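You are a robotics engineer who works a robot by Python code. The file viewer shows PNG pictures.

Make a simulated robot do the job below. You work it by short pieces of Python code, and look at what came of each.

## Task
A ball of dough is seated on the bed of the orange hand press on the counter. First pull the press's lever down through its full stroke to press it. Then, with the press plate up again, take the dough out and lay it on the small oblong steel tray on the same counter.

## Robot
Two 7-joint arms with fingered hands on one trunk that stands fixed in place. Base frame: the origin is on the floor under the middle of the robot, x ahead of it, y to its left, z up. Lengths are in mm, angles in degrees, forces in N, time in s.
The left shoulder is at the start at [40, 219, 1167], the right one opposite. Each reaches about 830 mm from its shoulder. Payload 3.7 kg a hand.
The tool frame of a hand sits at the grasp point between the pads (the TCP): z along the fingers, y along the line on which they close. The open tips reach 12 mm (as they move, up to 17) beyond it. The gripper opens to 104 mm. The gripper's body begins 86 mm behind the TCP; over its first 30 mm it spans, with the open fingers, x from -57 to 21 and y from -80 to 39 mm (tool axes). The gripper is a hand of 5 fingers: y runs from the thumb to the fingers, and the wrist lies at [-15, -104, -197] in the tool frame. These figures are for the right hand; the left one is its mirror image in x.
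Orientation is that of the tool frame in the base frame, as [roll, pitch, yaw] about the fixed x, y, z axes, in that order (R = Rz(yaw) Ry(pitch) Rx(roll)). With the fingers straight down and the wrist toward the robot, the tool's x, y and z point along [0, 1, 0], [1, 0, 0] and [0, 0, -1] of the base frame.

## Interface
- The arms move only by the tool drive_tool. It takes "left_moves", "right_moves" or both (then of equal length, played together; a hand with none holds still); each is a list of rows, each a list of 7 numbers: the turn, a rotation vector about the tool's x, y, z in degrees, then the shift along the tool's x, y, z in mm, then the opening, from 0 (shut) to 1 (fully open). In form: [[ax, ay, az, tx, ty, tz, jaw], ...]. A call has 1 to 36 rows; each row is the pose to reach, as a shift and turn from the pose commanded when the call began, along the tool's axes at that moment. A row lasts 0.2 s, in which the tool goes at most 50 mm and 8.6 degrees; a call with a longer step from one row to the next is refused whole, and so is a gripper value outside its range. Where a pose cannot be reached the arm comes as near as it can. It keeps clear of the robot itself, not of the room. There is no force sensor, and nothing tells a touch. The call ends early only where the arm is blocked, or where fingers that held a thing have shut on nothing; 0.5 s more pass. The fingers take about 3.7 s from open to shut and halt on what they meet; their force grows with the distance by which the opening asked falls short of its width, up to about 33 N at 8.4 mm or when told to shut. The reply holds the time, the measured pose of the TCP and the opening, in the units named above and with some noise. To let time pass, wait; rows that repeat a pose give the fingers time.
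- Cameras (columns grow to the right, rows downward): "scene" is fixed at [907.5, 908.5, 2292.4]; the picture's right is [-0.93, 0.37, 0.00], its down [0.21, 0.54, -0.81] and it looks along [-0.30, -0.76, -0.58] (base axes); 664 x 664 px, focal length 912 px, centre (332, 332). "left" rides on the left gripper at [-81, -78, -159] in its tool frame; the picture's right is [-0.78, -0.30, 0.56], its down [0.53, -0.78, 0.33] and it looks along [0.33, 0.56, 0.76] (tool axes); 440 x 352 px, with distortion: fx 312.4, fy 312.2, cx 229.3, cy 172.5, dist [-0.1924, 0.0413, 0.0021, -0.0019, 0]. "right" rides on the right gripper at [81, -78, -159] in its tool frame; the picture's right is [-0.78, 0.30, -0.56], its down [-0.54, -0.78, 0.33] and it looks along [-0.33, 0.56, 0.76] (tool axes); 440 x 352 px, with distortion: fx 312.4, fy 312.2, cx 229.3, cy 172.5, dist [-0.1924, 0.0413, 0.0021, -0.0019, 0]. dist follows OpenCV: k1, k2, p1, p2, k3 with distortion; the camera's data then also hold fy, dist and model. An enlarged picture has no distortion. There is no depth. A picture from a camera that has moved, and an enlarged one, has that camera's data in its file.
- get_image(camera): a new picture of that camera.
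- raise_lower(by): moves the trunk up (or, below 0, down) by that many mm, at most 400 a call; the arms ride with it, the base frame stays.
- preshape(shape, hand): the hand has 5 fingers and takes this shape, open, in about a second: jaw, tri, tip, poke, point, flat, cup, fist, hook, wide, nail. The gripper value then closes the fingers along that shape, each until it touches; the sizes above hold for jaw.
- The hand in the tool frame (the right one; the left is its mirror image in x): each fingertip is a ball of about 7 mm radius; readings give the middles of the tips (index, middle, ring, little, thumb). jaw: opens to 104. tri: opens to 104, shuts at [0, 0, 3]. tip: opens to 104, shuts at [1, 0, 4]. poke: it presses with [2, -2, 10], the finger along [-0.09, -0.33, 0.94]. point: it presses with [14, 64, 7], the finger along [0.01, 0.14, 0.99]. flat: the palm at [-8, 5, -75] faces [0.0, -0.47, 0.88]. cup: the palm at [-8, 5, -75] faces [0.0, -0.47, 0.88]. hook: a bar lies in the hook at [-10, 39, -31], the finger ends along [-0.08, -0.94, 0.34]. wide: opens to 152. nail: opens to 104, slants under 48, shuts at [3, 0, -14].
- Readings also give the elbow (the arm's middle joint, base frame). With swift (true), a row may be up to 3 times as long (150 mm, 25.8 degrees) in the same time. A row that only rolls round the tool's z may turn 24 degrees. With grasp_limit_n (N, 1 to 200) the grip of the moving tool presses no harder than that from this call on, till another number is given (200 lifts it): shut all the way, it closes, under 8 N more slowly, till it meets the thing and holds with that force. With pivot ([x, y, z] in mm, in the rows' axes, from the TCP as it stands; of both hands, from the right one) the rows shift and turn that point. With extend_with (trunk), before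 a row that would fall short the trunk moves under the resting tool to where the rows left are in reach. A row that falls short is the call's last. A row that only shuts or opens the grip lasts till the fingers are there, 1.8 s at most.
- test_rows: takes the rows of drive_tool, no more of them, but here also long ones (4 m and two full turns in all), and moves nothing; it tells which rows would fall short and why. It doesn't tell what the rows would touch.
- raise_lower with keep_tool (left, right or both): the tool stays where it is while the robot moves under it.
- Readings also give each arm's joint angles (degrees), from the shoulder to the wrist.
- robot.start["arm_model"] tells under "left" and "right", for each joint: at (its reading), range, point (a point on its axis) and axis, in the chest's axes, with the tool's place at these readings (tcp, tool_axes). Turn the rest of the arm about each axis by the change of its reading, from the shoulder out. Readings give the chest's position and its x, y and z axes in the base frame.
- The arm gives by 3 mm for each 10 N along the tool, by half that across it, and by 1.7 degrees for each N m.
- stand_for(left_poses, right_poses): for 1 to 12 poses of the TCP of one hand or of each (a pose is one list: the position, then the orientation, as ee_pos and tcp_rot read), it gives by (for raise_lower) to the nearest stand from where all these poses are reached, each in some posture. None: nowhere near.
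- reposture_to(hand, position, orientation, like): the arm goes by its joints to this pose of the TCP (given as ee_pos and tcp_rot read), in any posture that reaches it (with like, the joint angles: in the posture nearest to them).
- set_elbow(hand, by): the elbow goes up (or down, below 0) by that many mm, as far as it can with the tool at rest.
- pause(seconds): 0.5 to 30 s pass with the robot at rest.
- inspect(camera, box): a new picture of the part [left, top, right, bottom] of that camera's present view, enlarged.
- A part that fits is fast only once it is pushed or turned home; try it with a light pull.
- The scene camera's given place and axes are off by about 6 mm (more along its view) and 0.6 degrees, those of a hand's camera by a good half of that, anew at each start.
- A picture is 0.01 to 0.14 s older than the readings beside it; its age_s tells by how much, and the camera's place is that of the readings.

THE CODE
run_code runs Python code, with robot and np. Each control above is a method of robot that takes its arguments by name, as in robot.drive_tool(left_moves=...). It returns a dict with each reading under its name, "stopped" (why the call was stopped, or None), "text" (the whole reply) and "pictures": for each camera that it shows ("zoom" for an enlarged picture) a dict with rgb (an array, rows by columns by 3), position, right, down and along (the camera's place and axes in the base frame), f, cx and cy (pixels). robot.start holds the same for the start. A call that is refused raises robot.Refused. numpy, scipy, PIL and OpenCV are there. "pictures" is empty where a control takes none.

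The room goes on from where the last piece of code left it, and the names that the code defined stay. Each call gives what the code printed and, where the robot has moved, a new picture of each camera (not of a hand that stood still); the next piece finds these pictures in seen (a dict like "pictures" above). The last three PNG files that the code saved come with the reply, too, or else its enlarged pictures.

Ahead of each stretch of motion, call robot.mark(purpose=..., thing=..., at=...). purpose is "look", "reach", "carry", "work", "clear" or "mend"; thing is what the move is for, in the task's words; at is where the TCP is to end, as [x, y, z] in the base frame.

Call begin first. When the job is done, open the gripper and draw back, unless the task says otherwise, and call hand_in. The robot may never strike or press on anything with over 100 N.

Request:
begin()

```text
The code runs in /workdir/runs/start0.
t: 0.0
left_ee_pos: [289.0, -53.8, 1489.4]
left_tcp_rot: [-179.9, 0.1, 90.2]
left_opening: 103.8
left_shape: jaw
left_fingertips: [[-6.0, 58.8, 2.8], [11.2, 59.7, 4.3], [28.5, 60.4, -0.8], [42.2, 57.5, -18.6], [0.1, -58.6, 2.0]]
left_joint angles: [166.4, -10.4, -97.1, 31.3, 123.8, -115.1, 47.1]
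left_elbow: [114.2, 144.3, 1466.9]
right_ee_pos: [275.4, -326.0, 1489.4]
right_tcp_rot: [-180.0, -0.1, 90.0]
right_opening: 103.6
right_shape: jaw
right_fingertips: [[5.5, 58.2, 3.7], [-10.9, 59.3, 4.1], [-27.8, 58.3, 0.7], [-43.2, 56.8, -19.6], [0.1, -59.1, 1.8]]
right_joint angles: [5.6, 145.6, 45.9, 59.3, 130.8, -110.3, 13.6]
right_elbow: [26.9, -387.7, 1437.2]
trunk travel left (down, up): [-404.0, 67.0]
chest position: [-0.8, -0.9, 1167.0]
chest axes: [[1.0, 0.0004, 0.0001], [-0.0004, 1.0, 0.0018], [-0.0001, -0.0018, 1.0]]
at 0 s; pictures: scene, right, left
```

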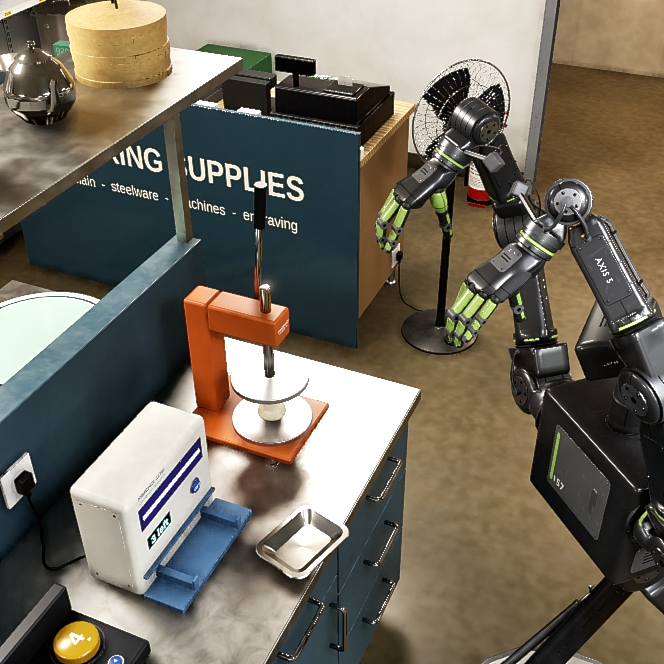

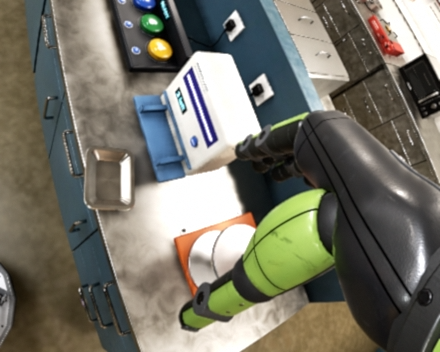

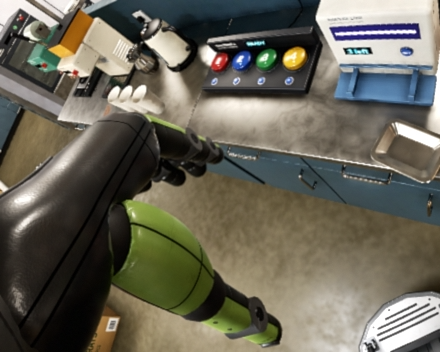

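```python
import json
print(robot.start.keys())
print(json.dumps(robot.start['arm_model'],default=str))
for k,v in robot.start['pictures'].items():
    print(k,{a:b for a,b in v.items() if a!='rgb'})
z1=robot.inspect(camera='scene',box=[160,170,360,480])
z2=robot.inspect(camera='scene',box=[180,270,330,420])
z3=robot.inspect(camera='scene',box=[190,340,340,490])
for z in (z1,z2,z3):
    print({a:(b if a!='rgb' else b.shape) for a,b in z['pictures']['zoom'].items()})
```

```text
dict_keys(['stopped', 'text', 't', 'left_ee_pos', 'left_tcp_rot', 'left_opening', 'left_shape', 'left_fingertips', 'left_joint angles', 'left_elbow', 'right_ee_pos', 'right_tcp_rot', 'right_opening', 'right_shape', 'right_fingertips', 'right_joint angles', 'right_elbow', 'trunk travel left (down, up)', 'chest position', 'chest axes', 'pictures', 'arm_model'])
{"left": {"at": [166.44, -10.37, -97.05, 31.29, 123.82, -115.12, 47.13], "range": [[-66.0, 170.0], [-23.0, 147.0], [-147.0, 147.0], [2.0, 144.0], [-164.0, 164.0], [-115.0, 115.0], [-172.0, 172.0]], "point": [[40.1, 152.7, 0.3], [40.1, 221.3, 0.2], [62.1, 204.3, 91.2], [114.8, 145.2, 299.6], [138.2, 98.2, 379.8], [185.4, -33.1, 521.8], [218.5, -33.3, 477.8]], "axis": [[0.0, -1.0, 0.0018], [-0.9721, 0.0004, 0.2346], [-0.2308, 0.1783, -0.9565], [0.9699, 0.1204, -0.2116], [-0.2374, 0.6595, -0.7132], [-0.5844, -0.6834, -0.4375], [-0.6018, 0.0034, 0.7986]], "slides": [false, false, false, false, false, false, false], "tcp": [289.9, -49.0, 324.6], "tool_axes": [[-0.0013, 1.0, -0.0053], [1.0, 0.0013, 0.0], [0.0, -0.0053, -1.0]]}, "right": {"at": [5.64, 145.61, 45.92, 59.29, 130.83, -110.27, 13.59], "range": [[-66.0, 170.0], [-23.0, 147.0], [-147.0, 147.0], [2.0, 144.0], [-164.0, 164.0], [-115.0, 115.0], [-172.0, 172.0]], "point": [[40.1, -148.5, 0.9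], [40.1, -217.0, 1.0], [32.4, -270.6, 79.2], [27.4, -383.8, 271.2], [68.1, -378.7, 357.8], [171.5, -334.4, 522.1], [204.6, -334.5, 478.2]], "axis": [[0.0, -1.0, 0.0018], [-0.9952, -0.0002, -0.0982], [-0.0811, -0.5634, 0.8222], [-0.7535, 0.5747, 0.3195], [0.5196, 0.2226, 0.8249], [0.1877, -0.9716, 0.144], [0.6019, -0.002, -0.7986]], "slides": [false, false, false, false, false, false, false], "tcp": [276.0, -319.9, 324.8], "tool_axes": [[-0.0001, 1.0, -0.0026], [1.0, 0.0001, 0.0001], [0.0001, -0.0026, -1.0]]}}
scene {'position': array([ 907.5,  908.5, 2292.4]), 'right': array([-0.9306,  0.3661,  0.    ]), 'down': array([ 0.2136,  0.543 , -0.8121]), 'along': array([-0.2973, -0.7558, -0.5835]), 'f': 912.2, 'cx': 332.0, 'cy': 332.0, 'age_s': 0.067}
right {'position': array([ 196.7, -243.9, 1648.9]), 'right': array([ 0.2963, -0.7771,  0.5552]), 'down': array([-0.7758, -0.5349, -0.3347]), 'along': array([ 0.5571, -0.3315, -0.7614]), 'f': 312.4, 'cx': 229.3, 'cy': 172.5, 'fy': 312.2, 'dist': array([-0.1924,  0.0413,  0.0021, -0.0019,  0.    ]), 'model': 'radial', 'age_s': 0.041}
left {'position': array([ 211.5, -136.1, 1648.9]), 'right': array([-0.2955, -0.7776, -0.555 ]), 'down': array([-0.7776,  0.5333, -0.3331]), 'along': array([ 0.555 ,  0.3331, -0.7622]), 'f': 312.4, 'cx': 229.3, 'cy': 172.5, 'fy': 312.2, 'dist': array([-0.1924,  0.0413,  0.0021, -0.0019,  0.    ]), 'model': 'radial', 'age_s': 0.043}
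{'position': array([ 907.5,  908.5, 2292.4]), 'right': array([-0.9306,  0.3661,  0.    ]), 'down': array([ 0.2136,  0.543 , -0.8121]), 'along': array([-0.2973, -0.7558, -0.5835]), 'f': 1953.8, 'cx': 486.2, 'cy': 347.0, 'age_s': 0.067, 'rgb': (664, 664, 3)}
{'position': array([ 907.5,  908.5, 2292.4]), 'right': array([-0.9306,  0.3661,  0.    ]), 'down': array([ 0.2136,  0.543 , -0.8121]), 'along': array([-0.2973, -0.7558, -0.5835]), 'f': 4037.8, 'cx': 672.9, 'cy': 274.5, 'age_s': 0.067, 'rgb': (664, 664, 3)}
{'position': array([ 907.5,  908.5, 2292.4]), 'right': array([-0.9306,  0.3661,  0.    ]), 'down': array([ 0.2136,  0.543 , -0.8121]), 'along': array([-0.2973, -0.7558, -0.5835]), 'f': 4037.8, 'cx': 628.6, 'cy': -35.4, 'age_s': 0.067, 'rgb': (664, 664, 3)}
at 0 s; pictures: 002_zoom.png, 003_zoom.png, 004_zoom.png
```

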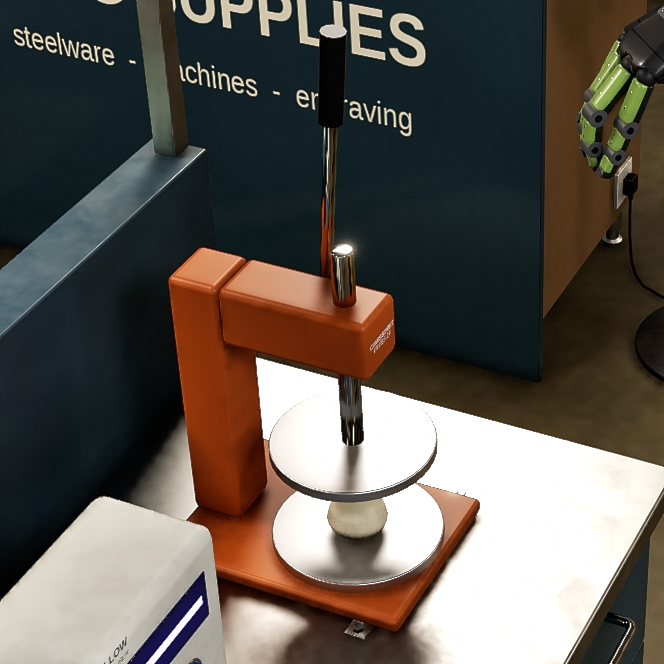

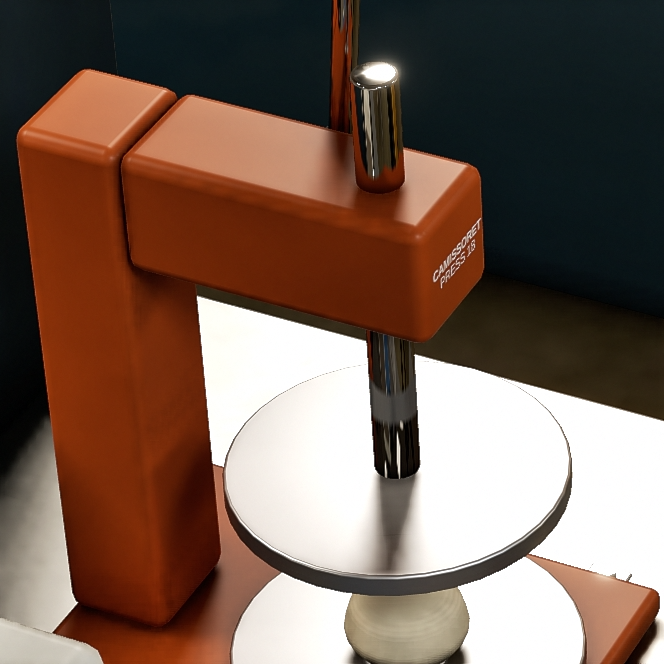

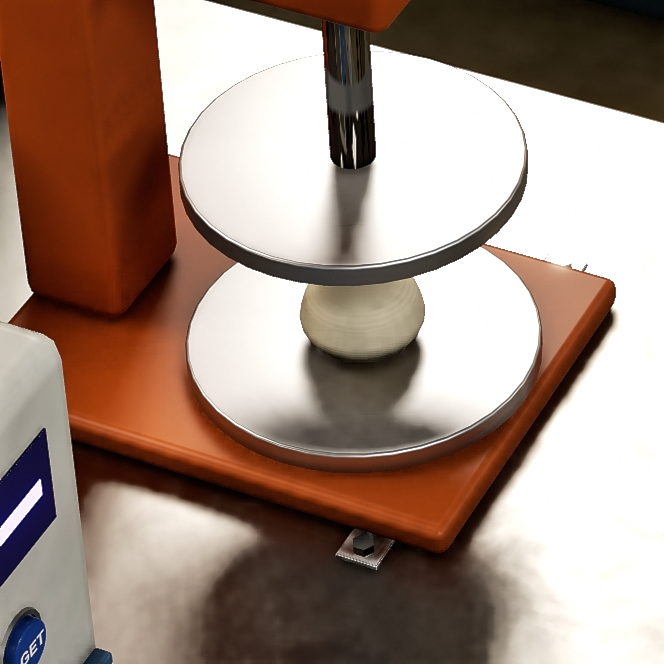

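```python
z4=robot.inspect(camera='right',box=[160,190,300,330])
z5=robot.inspect(camera='right',box=[60,120,170,230])
z6=robot.inspect(camera='scene',box=[245,485,360,600])
for z in (z4,z5,z6):
    print({a:(b if a!='rgb' else b.shape) for a,b in z['pictures']['zoom'].items()})
```

```text
{'position': array([ 196.7, -243.9, 1648.9]), 'right': array([ 0.2963, -0.7771,  0.5552]), 'down': array([-0.7758, -0.5349, -0.3347]), 'along': array([ 0.5571, -0.3315, -0.7614]), 'f': 730.9, 'cx': 217.4, 'cy': -41.2, 'age_s': 0.041, 'rgb': (351, 440, 3)}
{'position': array([ 196.7, -243.9, 1648.9]), 'right': array([ 0.2963, -0.7771,  0.5552]), 'down': array([-0.7758, -0.5349, -0.3347]), 'along': array([ 0.5571, -0.3315, -0.7614]), 'f': 932.4, 'cx': 578.3, 'cy': 168.2, 'age_s': 0.041, 'rgb': (351, 440, 3)}
{'position': array([ 907.5,  908.5, 2292.4]), 'right': array([-0.9306,  0.3661,  0.    ]), 'down': array([ 0.2136,  0.543 , -0.8121]), 'along': array([-0.2973, -0.7558, -0.5835]), 'f': 5266.7, 'cx': 502.3, 'cy': -883.4, 'age_s': 0.067, 'rgb': (664, 664, 3)}
at 0 s; pictures: 005_zoom.png, 006_zoom.png, 007_zoom.png
```

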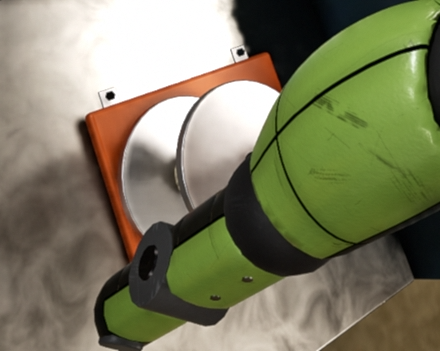

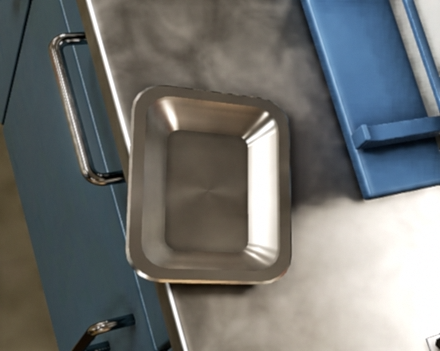

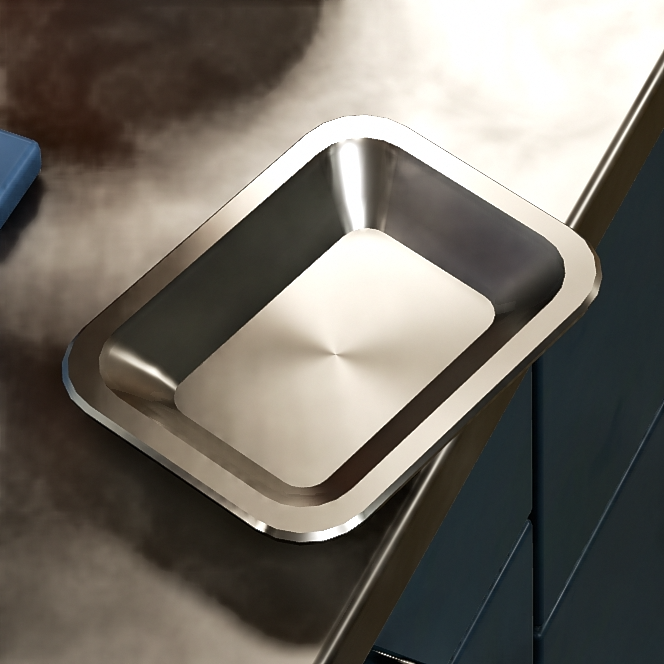

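```python
import cv2
from PIL import Image
from scipy.spatial.transform import Rotation as Rot
np.set_printoptions(precision=1,suppress=True)
def P(z): return z['pictures']['zoom']
def ray(c,u,v):
    if 'dist' in c:
        K=np.array([[c['f'],0,c['cx']],[0,c['fy'],c['cy']],[0,0,1]])
        x,y=cv2.undistortPoints(np.array([[[u,v]]],float),K,np.array(c['dist'],float))[0,0]
    else:
        x=(u-c['cx'])/c['f']; y=(v-c['cy'])/c['f']
    d=x*np.array(c['right'])+y*np.array(c['down'])+np.array(c['along'])
    return np.array(c['position'],float),d/np.linalg.norm(d)
def tri(*obs):
    A=np.zeros((3,3));b=np.zeros(3);rs=[]
    for c,u,v in obs:
        o,d=ray(c,u,v);M=np.eye(3)-np.outer(d,d);A+=M;b+=M@o;rs.append((o,M))
    p=np.linalg.solve(A,b)
    return p,[round(float(np.linalg.norm(M@(p-o))),1) for o,M in rs]
def onp(c,u,v,val,ax=2):
    o,d=ray(c,u,v);return o+d*(val-o[ax])/d[ax]
def proj(c,p):
    q=np.array(p,float)-c['position'];x=q@c['right'];y=q@c['down'];z=q@c['along']
    x=x/z;y=y/z
    if 'dist' in c:
        k1,k2,p1,p2,k3=c['dist'];r=x*x+y*y;s=1+k1*r+k2*r*r
        x,y=x*s+2*p1*x*y+p2*(r+2*x*x),y*s+p1*(r+2*y*y)+2*p2*x*y
    return np.array([c['cx']+c['f']*x,c['cy']+c.get('fy',c['f'])*y]).T
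print('tray',tri((P(z6),335,354),(P(z5),209,191)))
print('bolt',tri((P(z3),364,541),(P(z4),110,96)))
print('corner',tri((P(z3),443,540),(P(z4),88,114)))
z7=robot.inspect(camera='left',box=[340,100,440,200])
z8=robot.inspect(camera='scene',box=[205,175,325,295])
z9=robot.inspect(camera='right',box=[220,90,340,210])
```

```text
tray (array([ 516.1, -266.7,  880. ]), [9.0, 9.0])
bolt (array([ 498.7, -503.8,  893. ]), [6.4, 6.4])
corner (array([ 464.6, -485.6,  898.7]), [7.7, 7.7])
at 0 s; pictures: 008_zoom.png, 009_zoom.png, 010_zoom.png
```

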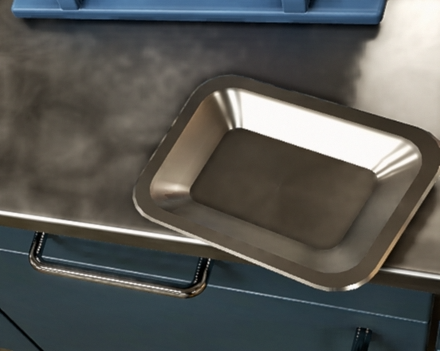

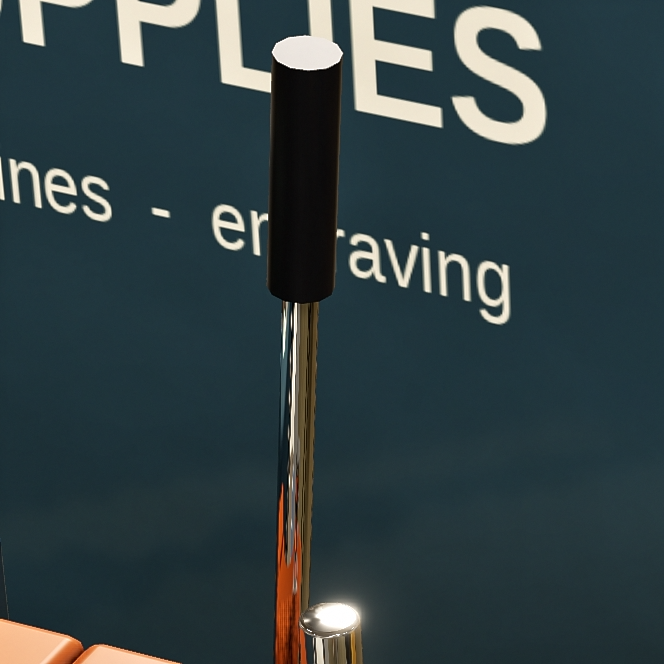

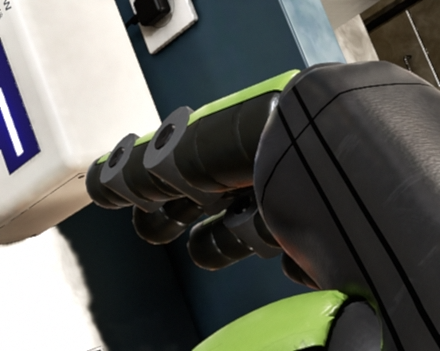

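```python
print('tray',tri((P(z6),335,354),(P(z5),209,191),(P(z7),284,186)),tri((P(z5),209,191),(P(z7),284,186)),tri((P(z6),335,354),(P(z7),284,186)))
c=P(z3)
for n,uv in dict(front_near=(443,540),front_far=(612,281),back_near=(70,420)).items():
    print(n,onp(c,*uv,900))
for n,uv in dict(l=(188,345),r=(541,333),b=(370,454)).items():
    print('bed',n,onp(c,*uv,912))
def Rm(rpy): return Rot.from_euler('xyz',rpy,degrees=True).as_matrix()
s=robot.start
za=robot.inspect(camera='scene',box=[360,160,470,270])
zb=robot.inspect(camera='scene',box=[430,250,540,360])
for h,z in (('right',za),('left',zb)):
    R=Rm(s[h+'_tcp_rot']);tips=np.array(s[h+'_fingertips'])@R.T+s[h+'_ee_pos']
    im=P(z)['rgb'].copy()
    for t in tips:
        u=proj(P(z),t);cv2.circle(im,tuple(int(a) for a in u),4,(255,0,0),-1);print(h,t,u)
    Image.fromarray(im).save(h+'_tips.png')
```

```text
tray (array([ 515.3, -269.9,  877.6]), [9.6, 9.1, 4.1]) (array([ 508.8, -270.5,  902.7]), [4.9, 4.9]) (array([ 511.4, -270.6,  872. ]), [5.5, 5.5])
front_near [ 461.3 -476.   900. ]
front_far [ 312.1 -629.4  900. ]
back_near [ 609.5 -628.5  900. ]
bed l [ 540.2 -648.8  912. ]
bed r [ 366.7 -590.7  912. ]
bed b [ 478.7 -535.7  912. ]
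right [ 333.6 -320.5 1485.7] [126.  565.6]
right [ 334.7 -336.9 1485.3] [ 99.3 540.3]
right [ 333.7 -353.8 1488.7] [ 79.3 501.8]
right [ 332.2 -369.2 1508.9] [ 64.5 415. ]
right [ 216.3 -325.9 1487.6] [486.1 475.6]
left [ 347.8  -59.6 1486.5] [ 78.1 532.2]
left [ 348.7  -42.4 1485. ] [106.6 576.2]
left [ 349.3  -25.1 1490. ] [138.6 599.5]
left [ 346.4  -11.4 1507.8] [181.9 569.3]
left [ 230.4  -53.9 1487.5] [502.2 441.6]
at 0 s; pictures: right_tips.png, left_tips.png
```

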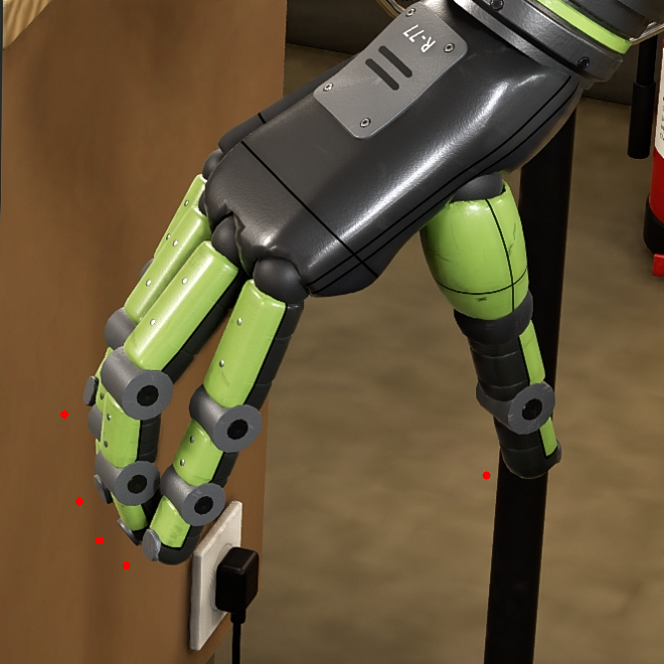

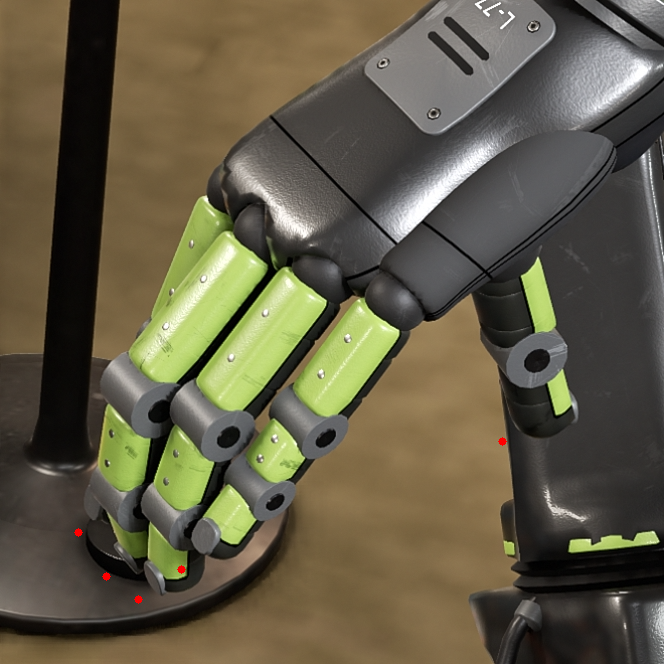

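```python
zc=robot.inspect(camera='scene',box=[40,470,260,664])
zd=robot.inspect(camera='right',box=[100,20,250,190])
ze=robot.inspect(camera='left',box=[260,10,440,130])
def save(z,n,k=2):
    c=P(z) if 'pictures' in z else z
    im=Image.fromarray(c['rgb']);im.resize((im.width*k,im.height*k),Image.BICUBIC).save(n)
save(zc,'a.png');save(zd,'b.png',3);save(ze,'c.png',3)
```

```text
at 0 s; pictures: a.png, b.png, c.png
```

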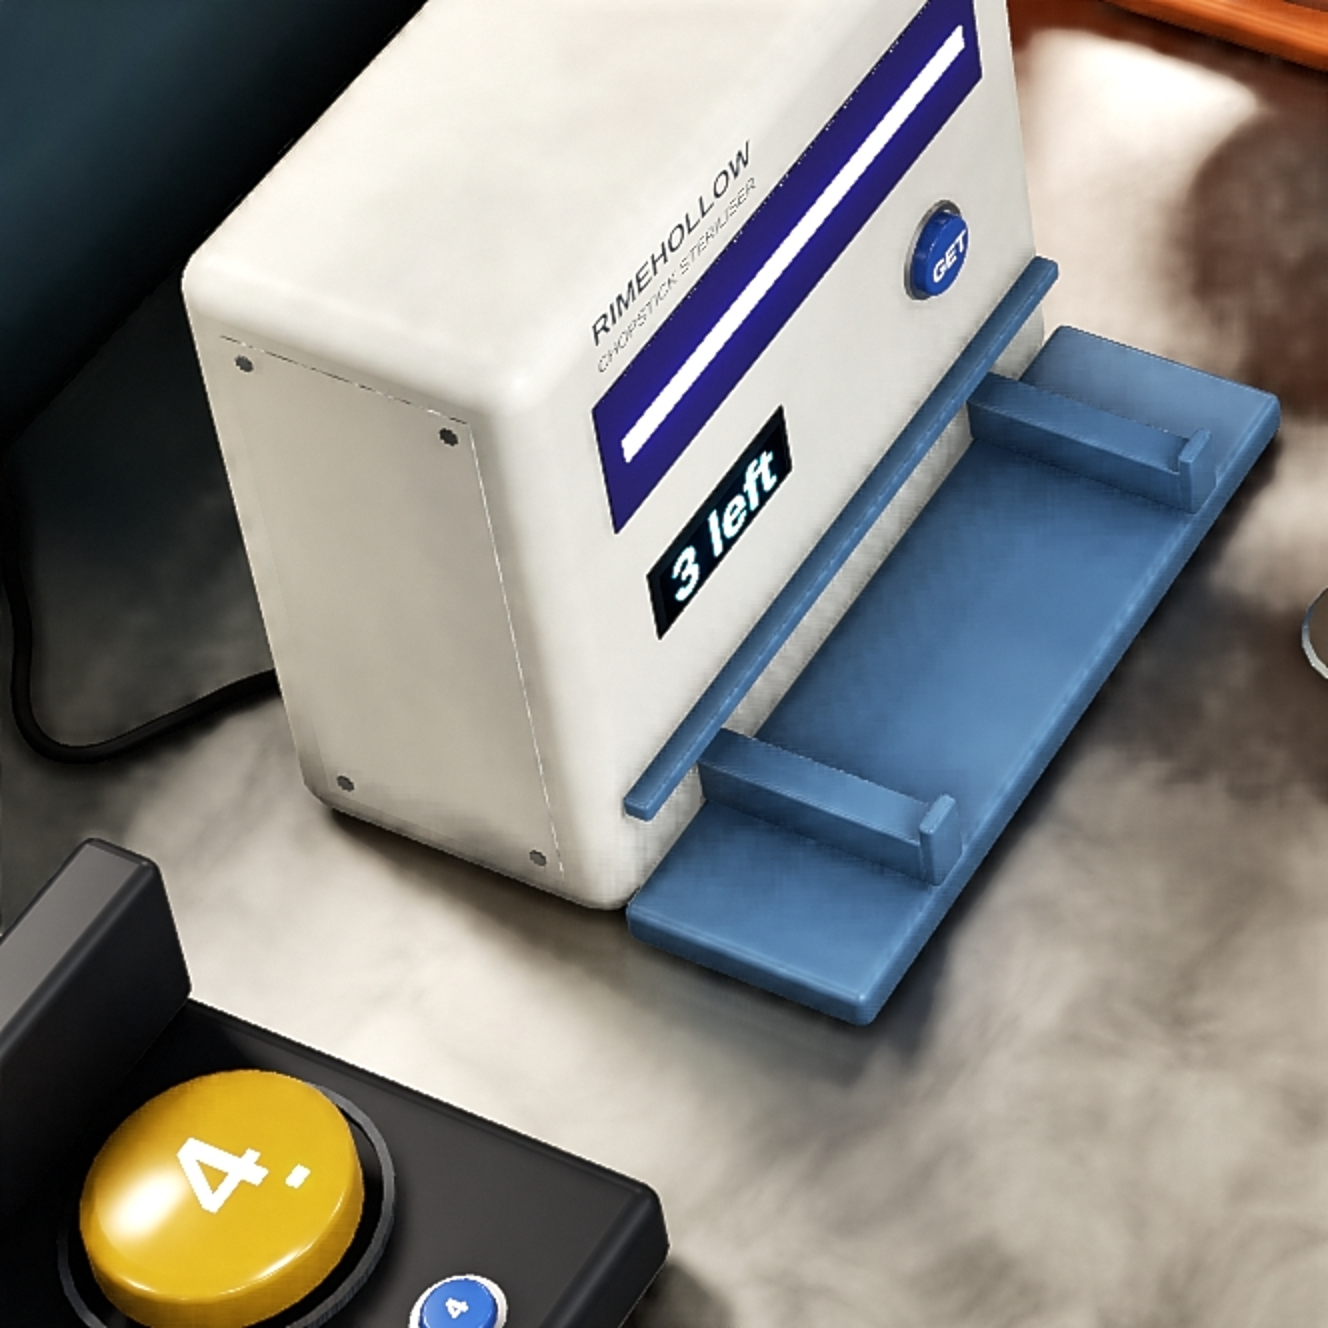

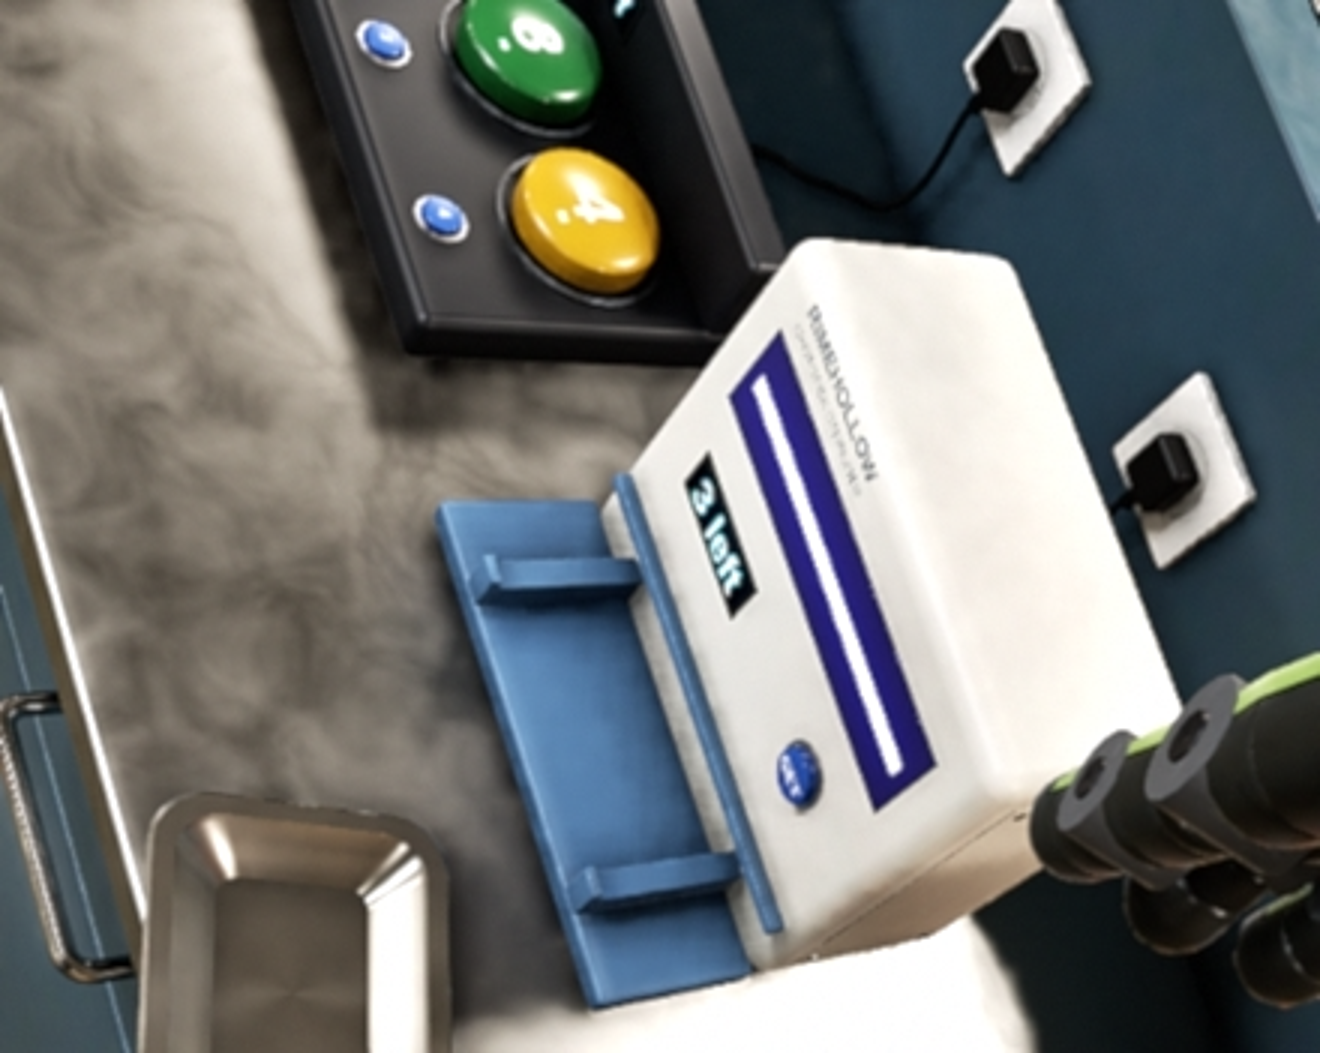

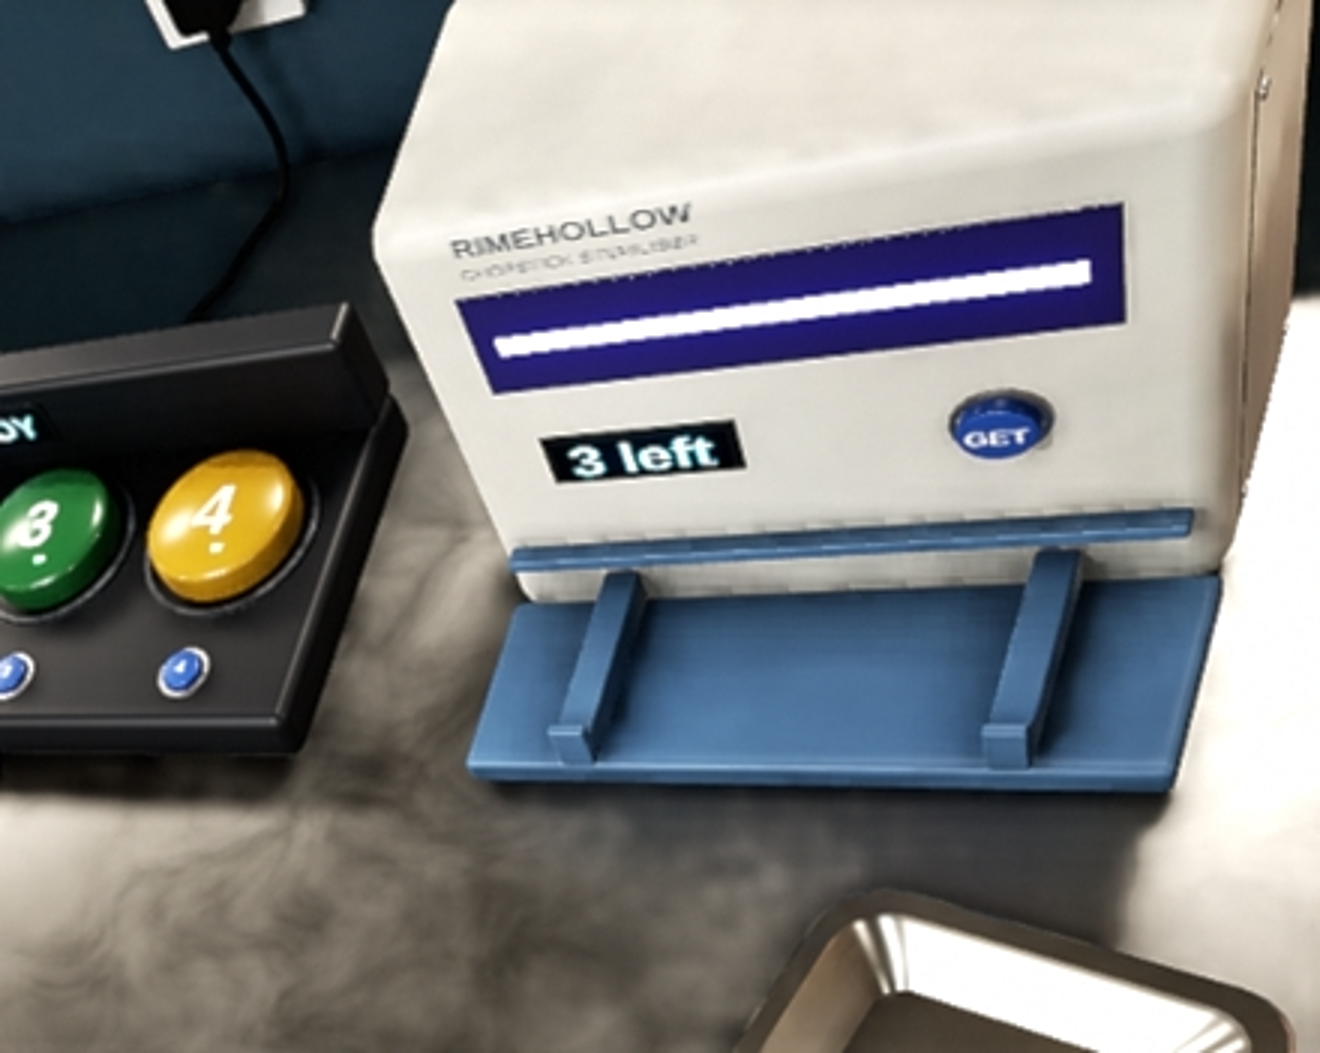

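```python
from scipy.optimize import least_squares
OBS=[]  # name, camname, cam, u, v, sigma(px)
def ob(n,cn,z,u,v,k=1,sg=1.0):
    c=P(z) if 'pictures' in z else z
    OBS.append((n,cn,c,u/k,v/k,sg))
pts=dict(w1=((592,411),(780,330),(455,300)),w2=((616,535),(729,396),(493,394)),w3=((982,79),(876,812),(1126,322)),
 d1=((646,577),(709,453),(539,438)),d2=((660,640),(685,484),(557,483)),d3=((793,467),(733,619),(747,468)),d4=((783,404),(757,590),(734,420)),
 dot=((298,1177),(564,216),(217,547)),b4=((457,1308),(440,214),(180,668)),bl=((868,995),(443,507),(474,766)),br=((1274,398),(594,1000),(1168,774)))
for n,(a,b,c_) in pts.items():
    ob(n,'scene',zc,*a,2);ob(n,'right',zd,*b,3,.7);ob(n,'left',ze,*c_,3,.7)
ob('tray','scene',z6,335,354);ob('tray','right',z5,209,191);ob('tray','left',z7,284,186,1,2)
ob('bolt','scene',z3,364,541,1,2);ob('bolt','right',z4,110,96)
ob('fn','scene',z3,443,540,1,3);ob('fn','right',z4,89,115,1,1.5)
KNOWN={}
def tipsw(s,h): return np.array(s[h+'_fingertips'])@Rm(s[h+'_tcp_rot']).T+s[h+'_ee_pos']
KNOWN['rt']=tipsw(s,'right')[4];KNOWN['ri']=tipsw(s,'right')[0];KNOWN['lt']=tipsw(s,'left')[4];KNOWN['ll']=tipsw(s,'left')[3]
ob('rt','scene',za,530,453,1,5);ob('ri','scene',za,171,541,1,5);ob('lt','scene',zb,545,408,1,5);ob('ll','scene',zb,222,533,1,5)
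CORR={k:np.zeros(6) for k in('scene','right','left')}
def cc(c,cn,x=None):
    x=CORR[cn] if x is None else x
    A=np.array([c['right'],c['down'],c['along']]).T
    B=A@Rot.from_rotvec(x[:3],degrees=True).as_matrix()
    d=dict(c);d['position']=c['position']+A@x[3:];d['right'],d['down'],d['along']=B.T
    return d
def BA(verbose=True):
    names=sorted({o[0] for o in OBS if o[0] not in KNOWN})
    p0=[tri(*[(cc(o[2],o[1]),o[3],o[4]) for o in OBS if o[0]==n])[0] for n in names]
    cn=['scene','right','left']
    sig=np.array([.5,.5,.5,5,5,8]+[.3,.3,.3,3,3,4]*2)
    def f(x):
        r=list(x[:18]/sig);Pp=dict(zip(names,x[18:].reshape(-1,3)));Pp.update(KNOWN)
        for n,k,c,u,v,sg in OBS:
            i=cn.index(k);r+=list((proj(cc(c,k,x[6*i:6*i+6]),Pp[n])-[u,v])/sg)
        return np.array(r)
    o=least_squares(f,np.r_[np.concatenate([CORR[k] for k in cn]),np.ravel(p0)])
    for i,k in enumerate(cn):CORR[k]=o.x[6*i:6*i+6]
    sd=np.sqrt(np.diag(np.linalg.inv(o.jac.T@o.jac)))
    res=dict(zip(names,o.x[18:].reshape(-1,3)))
    if verbose:
        print('rms',np.sqrt(np.mean(o.fun**2)),{k:np.round(v,2).tolist() for k,v in CORR.items()})
        for i,n in enumerate(names):print(n,res[n],sd[18+3*i:21+3*i])
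    return res
res=BA()
```

```text
rms 0.5631556494203445 {'scene': [-0.11, -0.46, 0.24, -0.66, 4.22, -7.81], 'right': [0.01, -0.15, -0.36, -1.8, 1.73, -3.43], 'left': [0.08, -0.19, 0.15, 0.17, -0.96, 7.01]}
b4 [ 927.4 -114.3  900.4] [3.6 3.8 5.4]
bl [ 788.5 -199.2  872.7] [3.2 3.7 5.3]
bolt [ 509.7 -516.2  867.7] [2.6 4.9 6. ]
br [ 596.8 -389.9  873.7] [2.6 4.1 5.4]
d1 [ 825.  -287.7  986.5] [3.  3.8 4.7]
d2 [ 824.5 -287.5  957.6] [3.1 3.8 4.9]
d3 [ 769.5 -341.3  959. ] [2.9 3.9 4.8]
d4 [ 769.4 -341.1  988.3] [2.8 3.8 4.6]
dot [ 962.8 -162.5  918.2] [3.7 3.9 5.4]
fn [ 474.4 -499.4  871.9] [2.7 5.  6.2]
tray [ 525.5 -270.9  858.7] [2.5 3.6 5.1]
w1 [ 832.1 -279.7 1071.1] [2.9 3.6 4.2]
w2 [ 832.1 -279.3 1017.4] [3.  3.7 4.5]
w3 [ 677.8 -432.8 1017.4] [2.5 4.  4.5]
at 0 s; pictures: none, as the robot has not moved
```

```python
c3=cc(P(z3),'scene');c2=cc(P(z2),'scene');c1=cc(P(z1),'scene');c8=cc(P(z8),'scene');c4=cc(P(z4),'right')
for n,uv in dict(front_near=(443,540),front_far=(612,283),near_edge=(70,422)).items():
    print(n,onp(c3,*uv,872))
def circ(c,uvs,z):
    p=np.array([onp(c,*uv,z)[:2] for uv in uvs])
    o=least_squares(lambda x:np.linalg.norm(p-x[:2],axis=1)-x[2],[*p.mean(0),80]);return o.x,np.abs(o.fun).max()
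bed=[(188,345),(541,333),(370,454),(250,424),(490,412),(210,287),(515,272)]
plate=[(181,168),(527,150),(352,266),(240,243),(470,232),(250,74),(450,68)]
bed4=[(122,175),(140,120),(180,97),(132,222)]
plate4=[(184,165),(200,105),(245,80),(192,200)]
for z in (880,885,890):print(z,circ(c3,bed,z),circ(c4,bed4,z))
for z in (975,985,995,1005):print(z,circ(c3,plate,z),circ(c4,plate4,z))
```

```text
front_near [ 474.  -498.4  872. ]
front_far [ 323.6 -652.7  872. ]
near_edge [ 625.9 -653.4  872. ]
880 (array([ 463.2, -654.9,   93.2]), np.float64(2.4923005841000787)) (array([ 469.2, -650.8,   97. ]), np.float64(0.4170574197291188))
885 (array([ 464.8, -649.3,   92.9]), np.float64(2.483484708000759)) (array([ 467.4, -648.1,   96.3]), np.float64(0.4143490331897084))
890 (array([ 466.4, -643.7,   92.6]), np.float64(2.4746688311548013)) (array([ 465.6, -645.5,   95.7]), np.float64(0.41164064837848))
975 (array([ 455.1, -686.4,   90.4]), np.float64(1.6887904304605001)) (array([ 483.3, -668.3,   94.1]), np.float64(0.25417730328604193))
985 (array([ 458.5, -674.2,   89.7]), np.float64(1.675982298381598)) (array([ 479. , -662. ,   92.7]), np.float64(0.25041136276155385))
995 (array([ 462. , -662.1,   89. ]), np.float64(1.6631741657408838)) (array([ 474.7, -655.7,   91.3]), np.float64(0.24664542199428752))
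1005 (array([ 465.5, -649.9,   88.3]), np.float64(1.6503660340489432)) (array([ 470.4, -649.4,   89.9]), np.float64(0.24287948146144345))
at 0 s; pictures: none, as the robot has not moved
```

```python
O=np.array([467,-648,0.]);a=np.radians(134.85);F=np.array([np.cos(a),np.sin(a),0]);Z=np.array([0,0,1.]);S=np.cross(Z,F)
print(F*100,S*100)
B=np.array([F,S,Z]).T
def L(p):return (np.array(p)-O)@B
def W(q):return O+np.array(q,float)@B.T
def onL(c,u,v,val,ax):
    o,d=ray(c,u,v);o=L(o);d=d@B;return o+d*(val-o[ax])/d[ax]
print('ramtop',onL(c2,375,73,0,1),'ram at head',onL(c2,380,182,0,1),'ram at plate',onL(c2,397,466,0,1))
zt=onL(c2,380,182,0,1)[2]
for n,uv in dict(a=(420,232),b=(476,166),c=(127,160),d=(187,97)).items():print('head',n,onL(c2,*uv,zt,2))
print('head bottom',onL(c2,428,341,-37,1))
print('dough',onL(c3,301,313,0,1),onL(c3,425,313,0,1))
for sv in (40,50,60,70):
    print(sv,'top',onL(c8,307,52,sv,1),'grip bottom',onL(c8,300.5,288,sv,1),'rod',onL(c8,291,600,sv,1),onL(c2,343,128,sv,1), 'dia',np.linalg.norm(W(onL(c8,307,52,sv,1))-c8['position'])*71/c8['f'])
sc=cc(robot.start['pictures']['scene'],'scene')
print('counter corner',onL(sc,420,391,857,2),onL(sc,268,660,857,2),onL(sc,230,339,857,2))
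print('shoulder',L([40,-219,1167]),'tcp',L(s['right_ee_pos']),'tray',L(res['tray']), 'L shoulder',L([40,219,1167]))
print(L(res['br']),L(res['w3']))
```

```text
[-70.5  70.9   0. ] [-70.9 -70.5   0. ]
ramtop [   2.1    0.  1245.8] ram at head [   1.2    0.  1182.5] ram at plate [   1.     0.  1006.1]
head a [  38.1  -30.  1182.5]
head b [  38.    30.8 1182.5]
head c [-121.7  -32.  1182.5]
head d [-122.5   28.8 1182.5]
head bottom [  43.1  -37.  1123.8]
dough [-36.3   0.  887.8] [ 38.3   0.  913.3]
40 top [ -15.6   40.  1461.9] grip bottom [ -24.5   40.  1362.2] rod [ -37.4   40.  1219.8] [ -40.3   40.  1178.6] dia 26.229528419725938
50 top [ -21.2   50.  1456.2] grip bottom [ -30.1   50.  1355.9] rod [ -43.2   50.  1212.4] [ -46.1   50.  1170.9] dia 26.40938573559054
60 top [ -26.8   60.  1450.5] grip bottom [ -35.7   60.  1349.5] rod [ -48.9   60.  1205. ] [ -51.8   60.  1163.3] dia 26.589243051455135
70 top [ -32.3   70.  1444.8] grip bottom [ -41.3   70.  1343.1] rod [ -54.6   70.  1197.7] [ -57.5   70.  1155.6] dia 26.769100367319737
counter corner [278.2 255.7 857. ] [ 280.7 -569.3  857. ] [-259.2  260.8  857. ]
shoulder [ 605.3    0.2 1167. ] tcp [ 363.4  -91.3 1489.4] tray [ 226.1 -307.4  858.7] L shoulder [ 915.8 -308.7 1167. ]
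[  91.5 -274.1  873.7] [   3.9 -301.2 1017.4]
at 0 s; pictures: none, as the robot has not moved
```

```python
AM=robot.start['arm_model']['right']
q0=np.array(AM['at']);RNG=np.array(AM['range']);PT=np.array(AM['point']);AX=np.array(AM['axis']);AX/=np.linalg.norm(AX,axis=1)[:,None]
CH=np.array(s['chest position']);CA=np.array(s['chest axes']).T
def FK(q,dz=0,full=False):
    R=np.eye(3);t=np.zeros(3);ps=[]
    for i in range(7):
        ps.append(R@PT[i]+t)
        Ri=cv2.Rodrigues(AX[i]*np.radians(q[i]-q0[i]))[0]
        t=R@(PT[i]-Ri@PT[i])+t;R=R@Ri
    off=CH+[0,0,dz]
    p=CA@(R@AM['tcp']+t)+off;Rt=CA@R@np.array(AM['tool_axes']).T
    return (p,Rt,np.array(ps)@CA.T+off) if full else (p,Rt)
print(FK(q0,full=True))
MID=RNG.mean(1);HALF=(RNG[:,1]-RNG[:,0])/2
def IK(p,R,qi,dz=0,w=0.02,wm=1.0):
    def f(q):
        a,b=FK(q,dz);return np.r_[a-p,Rot.from_matrix(R.T@b).as_rotvec(degrees=True)*3,w*(q-qi),wm*((q-MID)/HALF)**3]
    o=least_squares(f,np.clip(qi,RNG[:,0]+1,RNG[:,1]-1),bounds=(RNG[:,0],RNG[:,1]))
    return o.x,np.linalg.norm(o.fun[:6])
PIV=np.array([-47.,50,1153]);HOOK=np.array([-10,39,-31.])
def lever_pose(th,phi,r=255,off=(0,0,0),tilt=0):
    t=np.radians(th);f=np.radians(phi)
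    ax=np.array([np.sin(t),0,np.cos(t)]);fr=np.array([np.cos(t),0,-np.sin(t)]);sd=np.array([0,1.,0])
    z=-(np.cos(f)*fr+np.sin(f)*sd);y=np.cross(z,ax)
    R=B@Rot.from_rotvec([0,tilt,0],degrees=True).as_matrix()@np.array([ax,y,z]).T
    return W(PIV+r*ax)-R@(HOOK+off),R
rng=np.random.default_rng(0)
for phi in (30,45,60):
    sols=[]
    for k in range(8):
        q,e=IK(*lever_pose(5,phi),rng.uniform(RNG[:,0],RNG[:,1]),w=0)
        if e<2 and not any(np.abs(q-u).max()<10 for u in sols):sols.append(q);print(phi,q,L(FK(q,full=True)[2][[3,5]]).round().tolist())
```

```text
(array([ 275.3, -321.3, 1491.3]), array([[-0.,  1.,  0.],
       [ 1.,  0., -0.],
       [-0.,  0., -1.]]), array([[  39.4, -149.4, 1167.6],
       [  39.4, -217.9, 1167.6],
       [  31.7, -271.6, 1245.7],
       [  26.7, -385.2, 1437.5],
       [  67.4, -380.2, 1524.1],
       [ 170.8, -336.2, 1688.5],
       [ 203.9, -336.2, 1644.6]]))
30 [ 111.7   81.3  -72.4   87.3 -161.6   63.4  -41.1] [[344.0, 176.0, 1198.0], [190.0, 9.0, 1383.0]]
30 [-19.6 100.4  50.4  87.3  22.5 -60.3 148.1] [[362.0, 192.0, 1232.0], [190.0, 9.0, 1383.0]]
30 [   6.7  116.9    4.5   87.3 -150.1   51.6  -10.7] [[404.0, 197.0, 1314.0], [190.0, 9.0, 1383.0]]
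45 [   8.7  140.   -28.3   86.8    8.8  -18.1 -138.7] [[470.0, 162.0, 1404.0], [193.0, 66.0, 1383.0]]
45 [ 102.3   12.9   59.4   86.8  162.5   69.  -152.7] [[336.0, -149.0, 1243.0], [193.0, 66.0, 1383.0]]
45 [ 64.6  55.7  15.9  86.8  21.  -67.   88.3] [[302.0, 69.0, 1110.0], [193.0, 66.0, 1383.0]]
45 [150.1   8.1 109.7  86.8 139.9  41.9 152.6] [[448.0, -70.0, 1434.0], [193.0, 66.0, 1383.0]]
60 [151.5  15.8 105.9  80.3 127.   58.7 160.6] [[428.0, -31.0, 1428.0], [181.0, 122.0, 1384.0]]
60 [  35.9  106.3  -11.3   80.2 -100.4   23.7  -74. ] [[414.0, 239.0, 1248.0], [181.0, 122.0, 1384.0]]
60 [ 74.9  90.5 -30.   80.2  68.  -40.1  97.1] [[373.0, 215.0, 1183.0], [181.0, 122.0, 1384.0]]
60 [ 116.2   16.8   70.9   80.3  159.1   81.3 -168.4] [[342.0, -110.0, 1305.0], [181.0, 122.0, 1384.0]]
60 [  18.8   89.5   27.4   80.2 -112.6   41.1  -83.6] [[371.0, 213.0, 1179.0], [181.0, 122.0, 1384.0]]
60 [ 52.9  76.7   9.6  80.2  57.7 -53.4  87.8] [[339.0, 170.0, 1141.0], [181.0, 122.0, 1384.0]]
at 0 s; pictures: none, as the robot has not moved
```

```python
for ph0,ph1 in ((60,120),(75,110),(90,90),(100,100)):
    q=np.array([35.9,106.3,-11.3,80.2,80,-25,100.])
    print(ph0,ph1)
    for th in range(5,140,15):
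        phi=ph0+(ph1-ph0)*min(1,(th-5)/90)
        p,R=lever_pose(th,phi)
        q,e=IK(p,R,q)
        print(' ',th,round(phi),q,round(e,1),L(FK(q,full=True)[2][[3,5]]).round().tolist(),'cam',L(p+R@[81,-78,-159]).round())
```

```text
60 120
  5 60 [ 37.7 103.8  -9.9  80.2  77.7 -26.3 104.8] 0.0 [[408.0, 238.0, 1237.0], [181.0, 122.0, 1384.0]] cam [ 148.  102. 1483.]
  20 70 [ 84.9 108.9 -57.5  93.9 109.1 -11.2  64.8] 0.1 [[450.0, 276.0, 1186.0], [219.0, 157.0, 1322.0]] cam [ 216.  130. 1426.]
  35 80 [136.4 115.7 -95.2  99.2 136.9 -25.3  14.9] 0.1 [[455.0, 265.0, 1080.0], [236.0, 189.0, 1260.0]] cam [ 264.  156. 1358.]
  50 90 [ 151.7  124.5 -104.3   98.2  147.4  -45.2  -12.3] 0.0 [[465.0, 244.0, 1021.0], [237.0, 216.0, 1204.0]] cam [ 293.  178. 1286.]
  65 100 [ 154.2  128.7 -107.3   93.2  152.5  -64.6  -33.6] 0.0 [[475.0, 236.0, 1000.0], [227.0, 239.0, 1157.0]] cam [ 306.  196. 1215.]
  80 110 [ 152.1  129.1 -110.2   86.6  153.   -80.2  -54.6] 0.0 [[480.0, 239.0, 1000.0], [213.0, 255.0, 1120.0]] cam [ 305.  210. 1148.]
  95 120 [ 148.6  127.4 -114.2   80.   149.4  -89.1  -77. ] 0.0 [[481.0, 246.0, 1011.0], [198.0, 266.0, 1090.0]] cam [ 294.  219. 1086.]
  110 120 [ 154.2  126.3 -125.3   68.7  148.5  -94.8 -102.4] 0.0 [[465.0, 233.0, 1005.0], [174.0, 266.0, 1029.0]] cam [ 265.  219. 1000.]
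  125 120 [ 170.   121.8 -142.2   47.4  145.2 -103.8 -128.2] 0.1 [[419.0, 203.0, 1011.0], [134.0, 266.0, 976.0]] cam [215. 219. 924.]
75 110
  5 75 [ 30.5  95.6   9.5  67.3 111.7 -39.6  60.7] 0.1 [[383.0, 222.0, 1207.0], [156.0, 173.0, 1386.0]] cam [ 129.  143. 1485.]
  20 81 [ 21.6  70.2  49.1  83.8  91.7 -56.1  50.3] 0.0 [[358.0, 181.0, 1086.0], [196.0, 191.0, 1330.0]] cam [ 199.  158. 1432.]
  35 87 [ 20.4  56.8  61.   93.   98.2 -64.6  31.2] 0.0 [[366.0, 148.0, 1022.0], [222.0, 208.0, 1270.0]] cam [ 253.  171. 1365.]
  50 92 [ 19.8  46.8  68.6  96.2 107.7 -75.3  10.9] 0.0 [[380.0, 118.0, 979.0], [232.0, 222.0, 1209.0]] cam [ 290.  183. 1290.]
  65 98 [ 17.3  40.6  73.4  94.2 116.7 -87.1 -10. ] 0.0 [[398.0, 104.0, 951.0], [229.0, 235.0, 1152.0]] cam [ 308.  194. 1211.]
  80 104 [ 12.1  38.1  74.4  88.1 123.4 -97.7 -32.8] 0.0 [[418.0, 109.0, 936.0], [216.0, 246.0, 1099.0]] cam [ 308.  203. 1132.]
  95 110 [   5.5   39.2   71.3   78.7  126.4 -105.7  -59.2] 0.0 [[434.0, 131.0, 936.0], [195.0, 255.0, 1054.0]] cam [ 292.  210. 1057.]
  110 110 [   3.8   42.5   63.5   62.7  127.8 -111.9  -89.2] 0.0 [[429.0, 144.0, 947.0], [161.0, 255.0, 994.0]] cam [256. 210. 972.]
  125 110 [   4.9   60.7   20.3   31.6  153.2 -115.  -133.7] 0.3 [[386.0, 175.0, 1021.0], [114.0, 255.0, 946.0]] cam [198. 210. 900.]
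90 90
  5 90 [ -4.  102.4  35.   45.2 147.9 -56.3  31.1] 0.1 [[373.0, 201.0, 1245.0], [118.0, 216.0, 1390.0]] cam [ 100.  178. 1487.]
  20 90 [  0.9  79.4  58.3  73.2 116.6 -56.   35.9] 0.0 [[375.0, 214.0, 1126.0], [173.0, 216.0, 1339.0]] cam [ 181.  178. 1438.]
  35 90 [  3.5  63.1  65.5  89.7 112.5 -57.9  25.5] 0.0 [[389.0, 194.0, 1041.0], [214.0, 216.0, 1275.0]] cam [ 247.  178. 1369.]
  50 90 [  8.   48.2  69.2  98.2 115.2 -64.3   7.9] 0.0 [[406.0, 151.0, 973.0], [237.0, 216.0, 1204.0]] cam [ 293.  178. 1286.]
  65 90 [ 12.2  36.1  72.5  98.9 120.8 -75.5 -13. ] 0.0 [[422.0, 101.0, 929.0], [240.0, 216.0, 1129.0]] cam [ 316.  178. 1193.]
  80 90 [ 14.2  29.4  74.3  91.8 127.1 -89.2 -35.2] 0.0 [[434.0, 71.0, 910.0], [224.0, 216.0, 1055.0]] cam [ 314.  178. 1098.]
  95 90 [  14.1   29.7   72.1   76.9  132.4 -103.5  -59.3] 0.0 [[433.0, 72.0, 911.0], [190.0, 216.0, 988.0]] cam [ 287.  178. 1006.]
  110 90 [   8.9   41.2   54.6   51.8  144.1 -115.   -93.6] 0.1 [[417.0, 123.0, 944.0], [139.0, 216.0, 933.0]] cam [238. 178. 925.]
  125 90 [   4.3   55.4   19.8   36.4  164.  -115.  -130.9] 33.5 [[396.0, 164.0, 995.0], [121.0, 219.0, 910.0]] cam [169. 178. 859.]
100 100
  5 100 [-38.  114.8  69.7   9.4 153.6 -82.2  19.1] 2.0 [[339.0, 128.0, 1282.0], [90.0, 238.0, 1391.0]] cam [  76.  196. 1490.]
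  20 100 [-24.3  87.6  74.9  58.8 136.5 -65.3  21.9] 0.0 [[376.0, 219.0, 1171.0], [144.0, 239.0, 1349.0]] cam [ 159.  196. 1446.]
  35 100 [-14.7  72.   72.9  78.6 132.  -63.   13.3] 0.0 [[399.0, 227.0, 1089.0], [188.0, 239.0, 1293.0]] cam [ 228.  196. 1383.]
  50 100 [ -5.8  57.8  71.6  89.7 129.5 -67.6   0. ] 0.0 [[416.0, 203.0, 1015.0], [217.0, 239.0, 1228.0]] cam [ 278.  196. 1304.]
  65 100 [  0.9  45.5  71.8  93.2 129.4 -77.3 -17.2] 0.0 [[430.0, 162.0, 959.0], [227.0, 239.0, 1157.0]] cam [ 306.  196. 1215.]
  80 100 [  4.6  37.5  71.9  89.2 131.2 -89.5 -37.8] 0.0 [[441.0, 128.0, 929.0], [219.0, 239.0, 1086.0]] cam [ 310.  196. 1121.]
  95 100 [   5.9   35.7   69.3   77.6  133.2 -101.9  -61.9] 0.0 [[442.0, 118.0, 923.0], [192.0, 239.0, 1019.0]] cam [ 290.  196. 1030.]
  110 100 [   7.9   41.1   61.2   57.1  133.4 -114.4  -90.5] 0.0 [[420.0, 127.0, 944.0], [150.0, 239.0, 962.0]] cam [246. 196. 947.]
  125 100 [   4.2   60.    13.8   33.2  164.  -115.  -134.8] 16.5 [[388.0, 173.0, 1015.0], [116.0, 238.0, 927.0]] cam [183. 196. 878.]
at 0 s; pictures: none, as the robot has not moved
```

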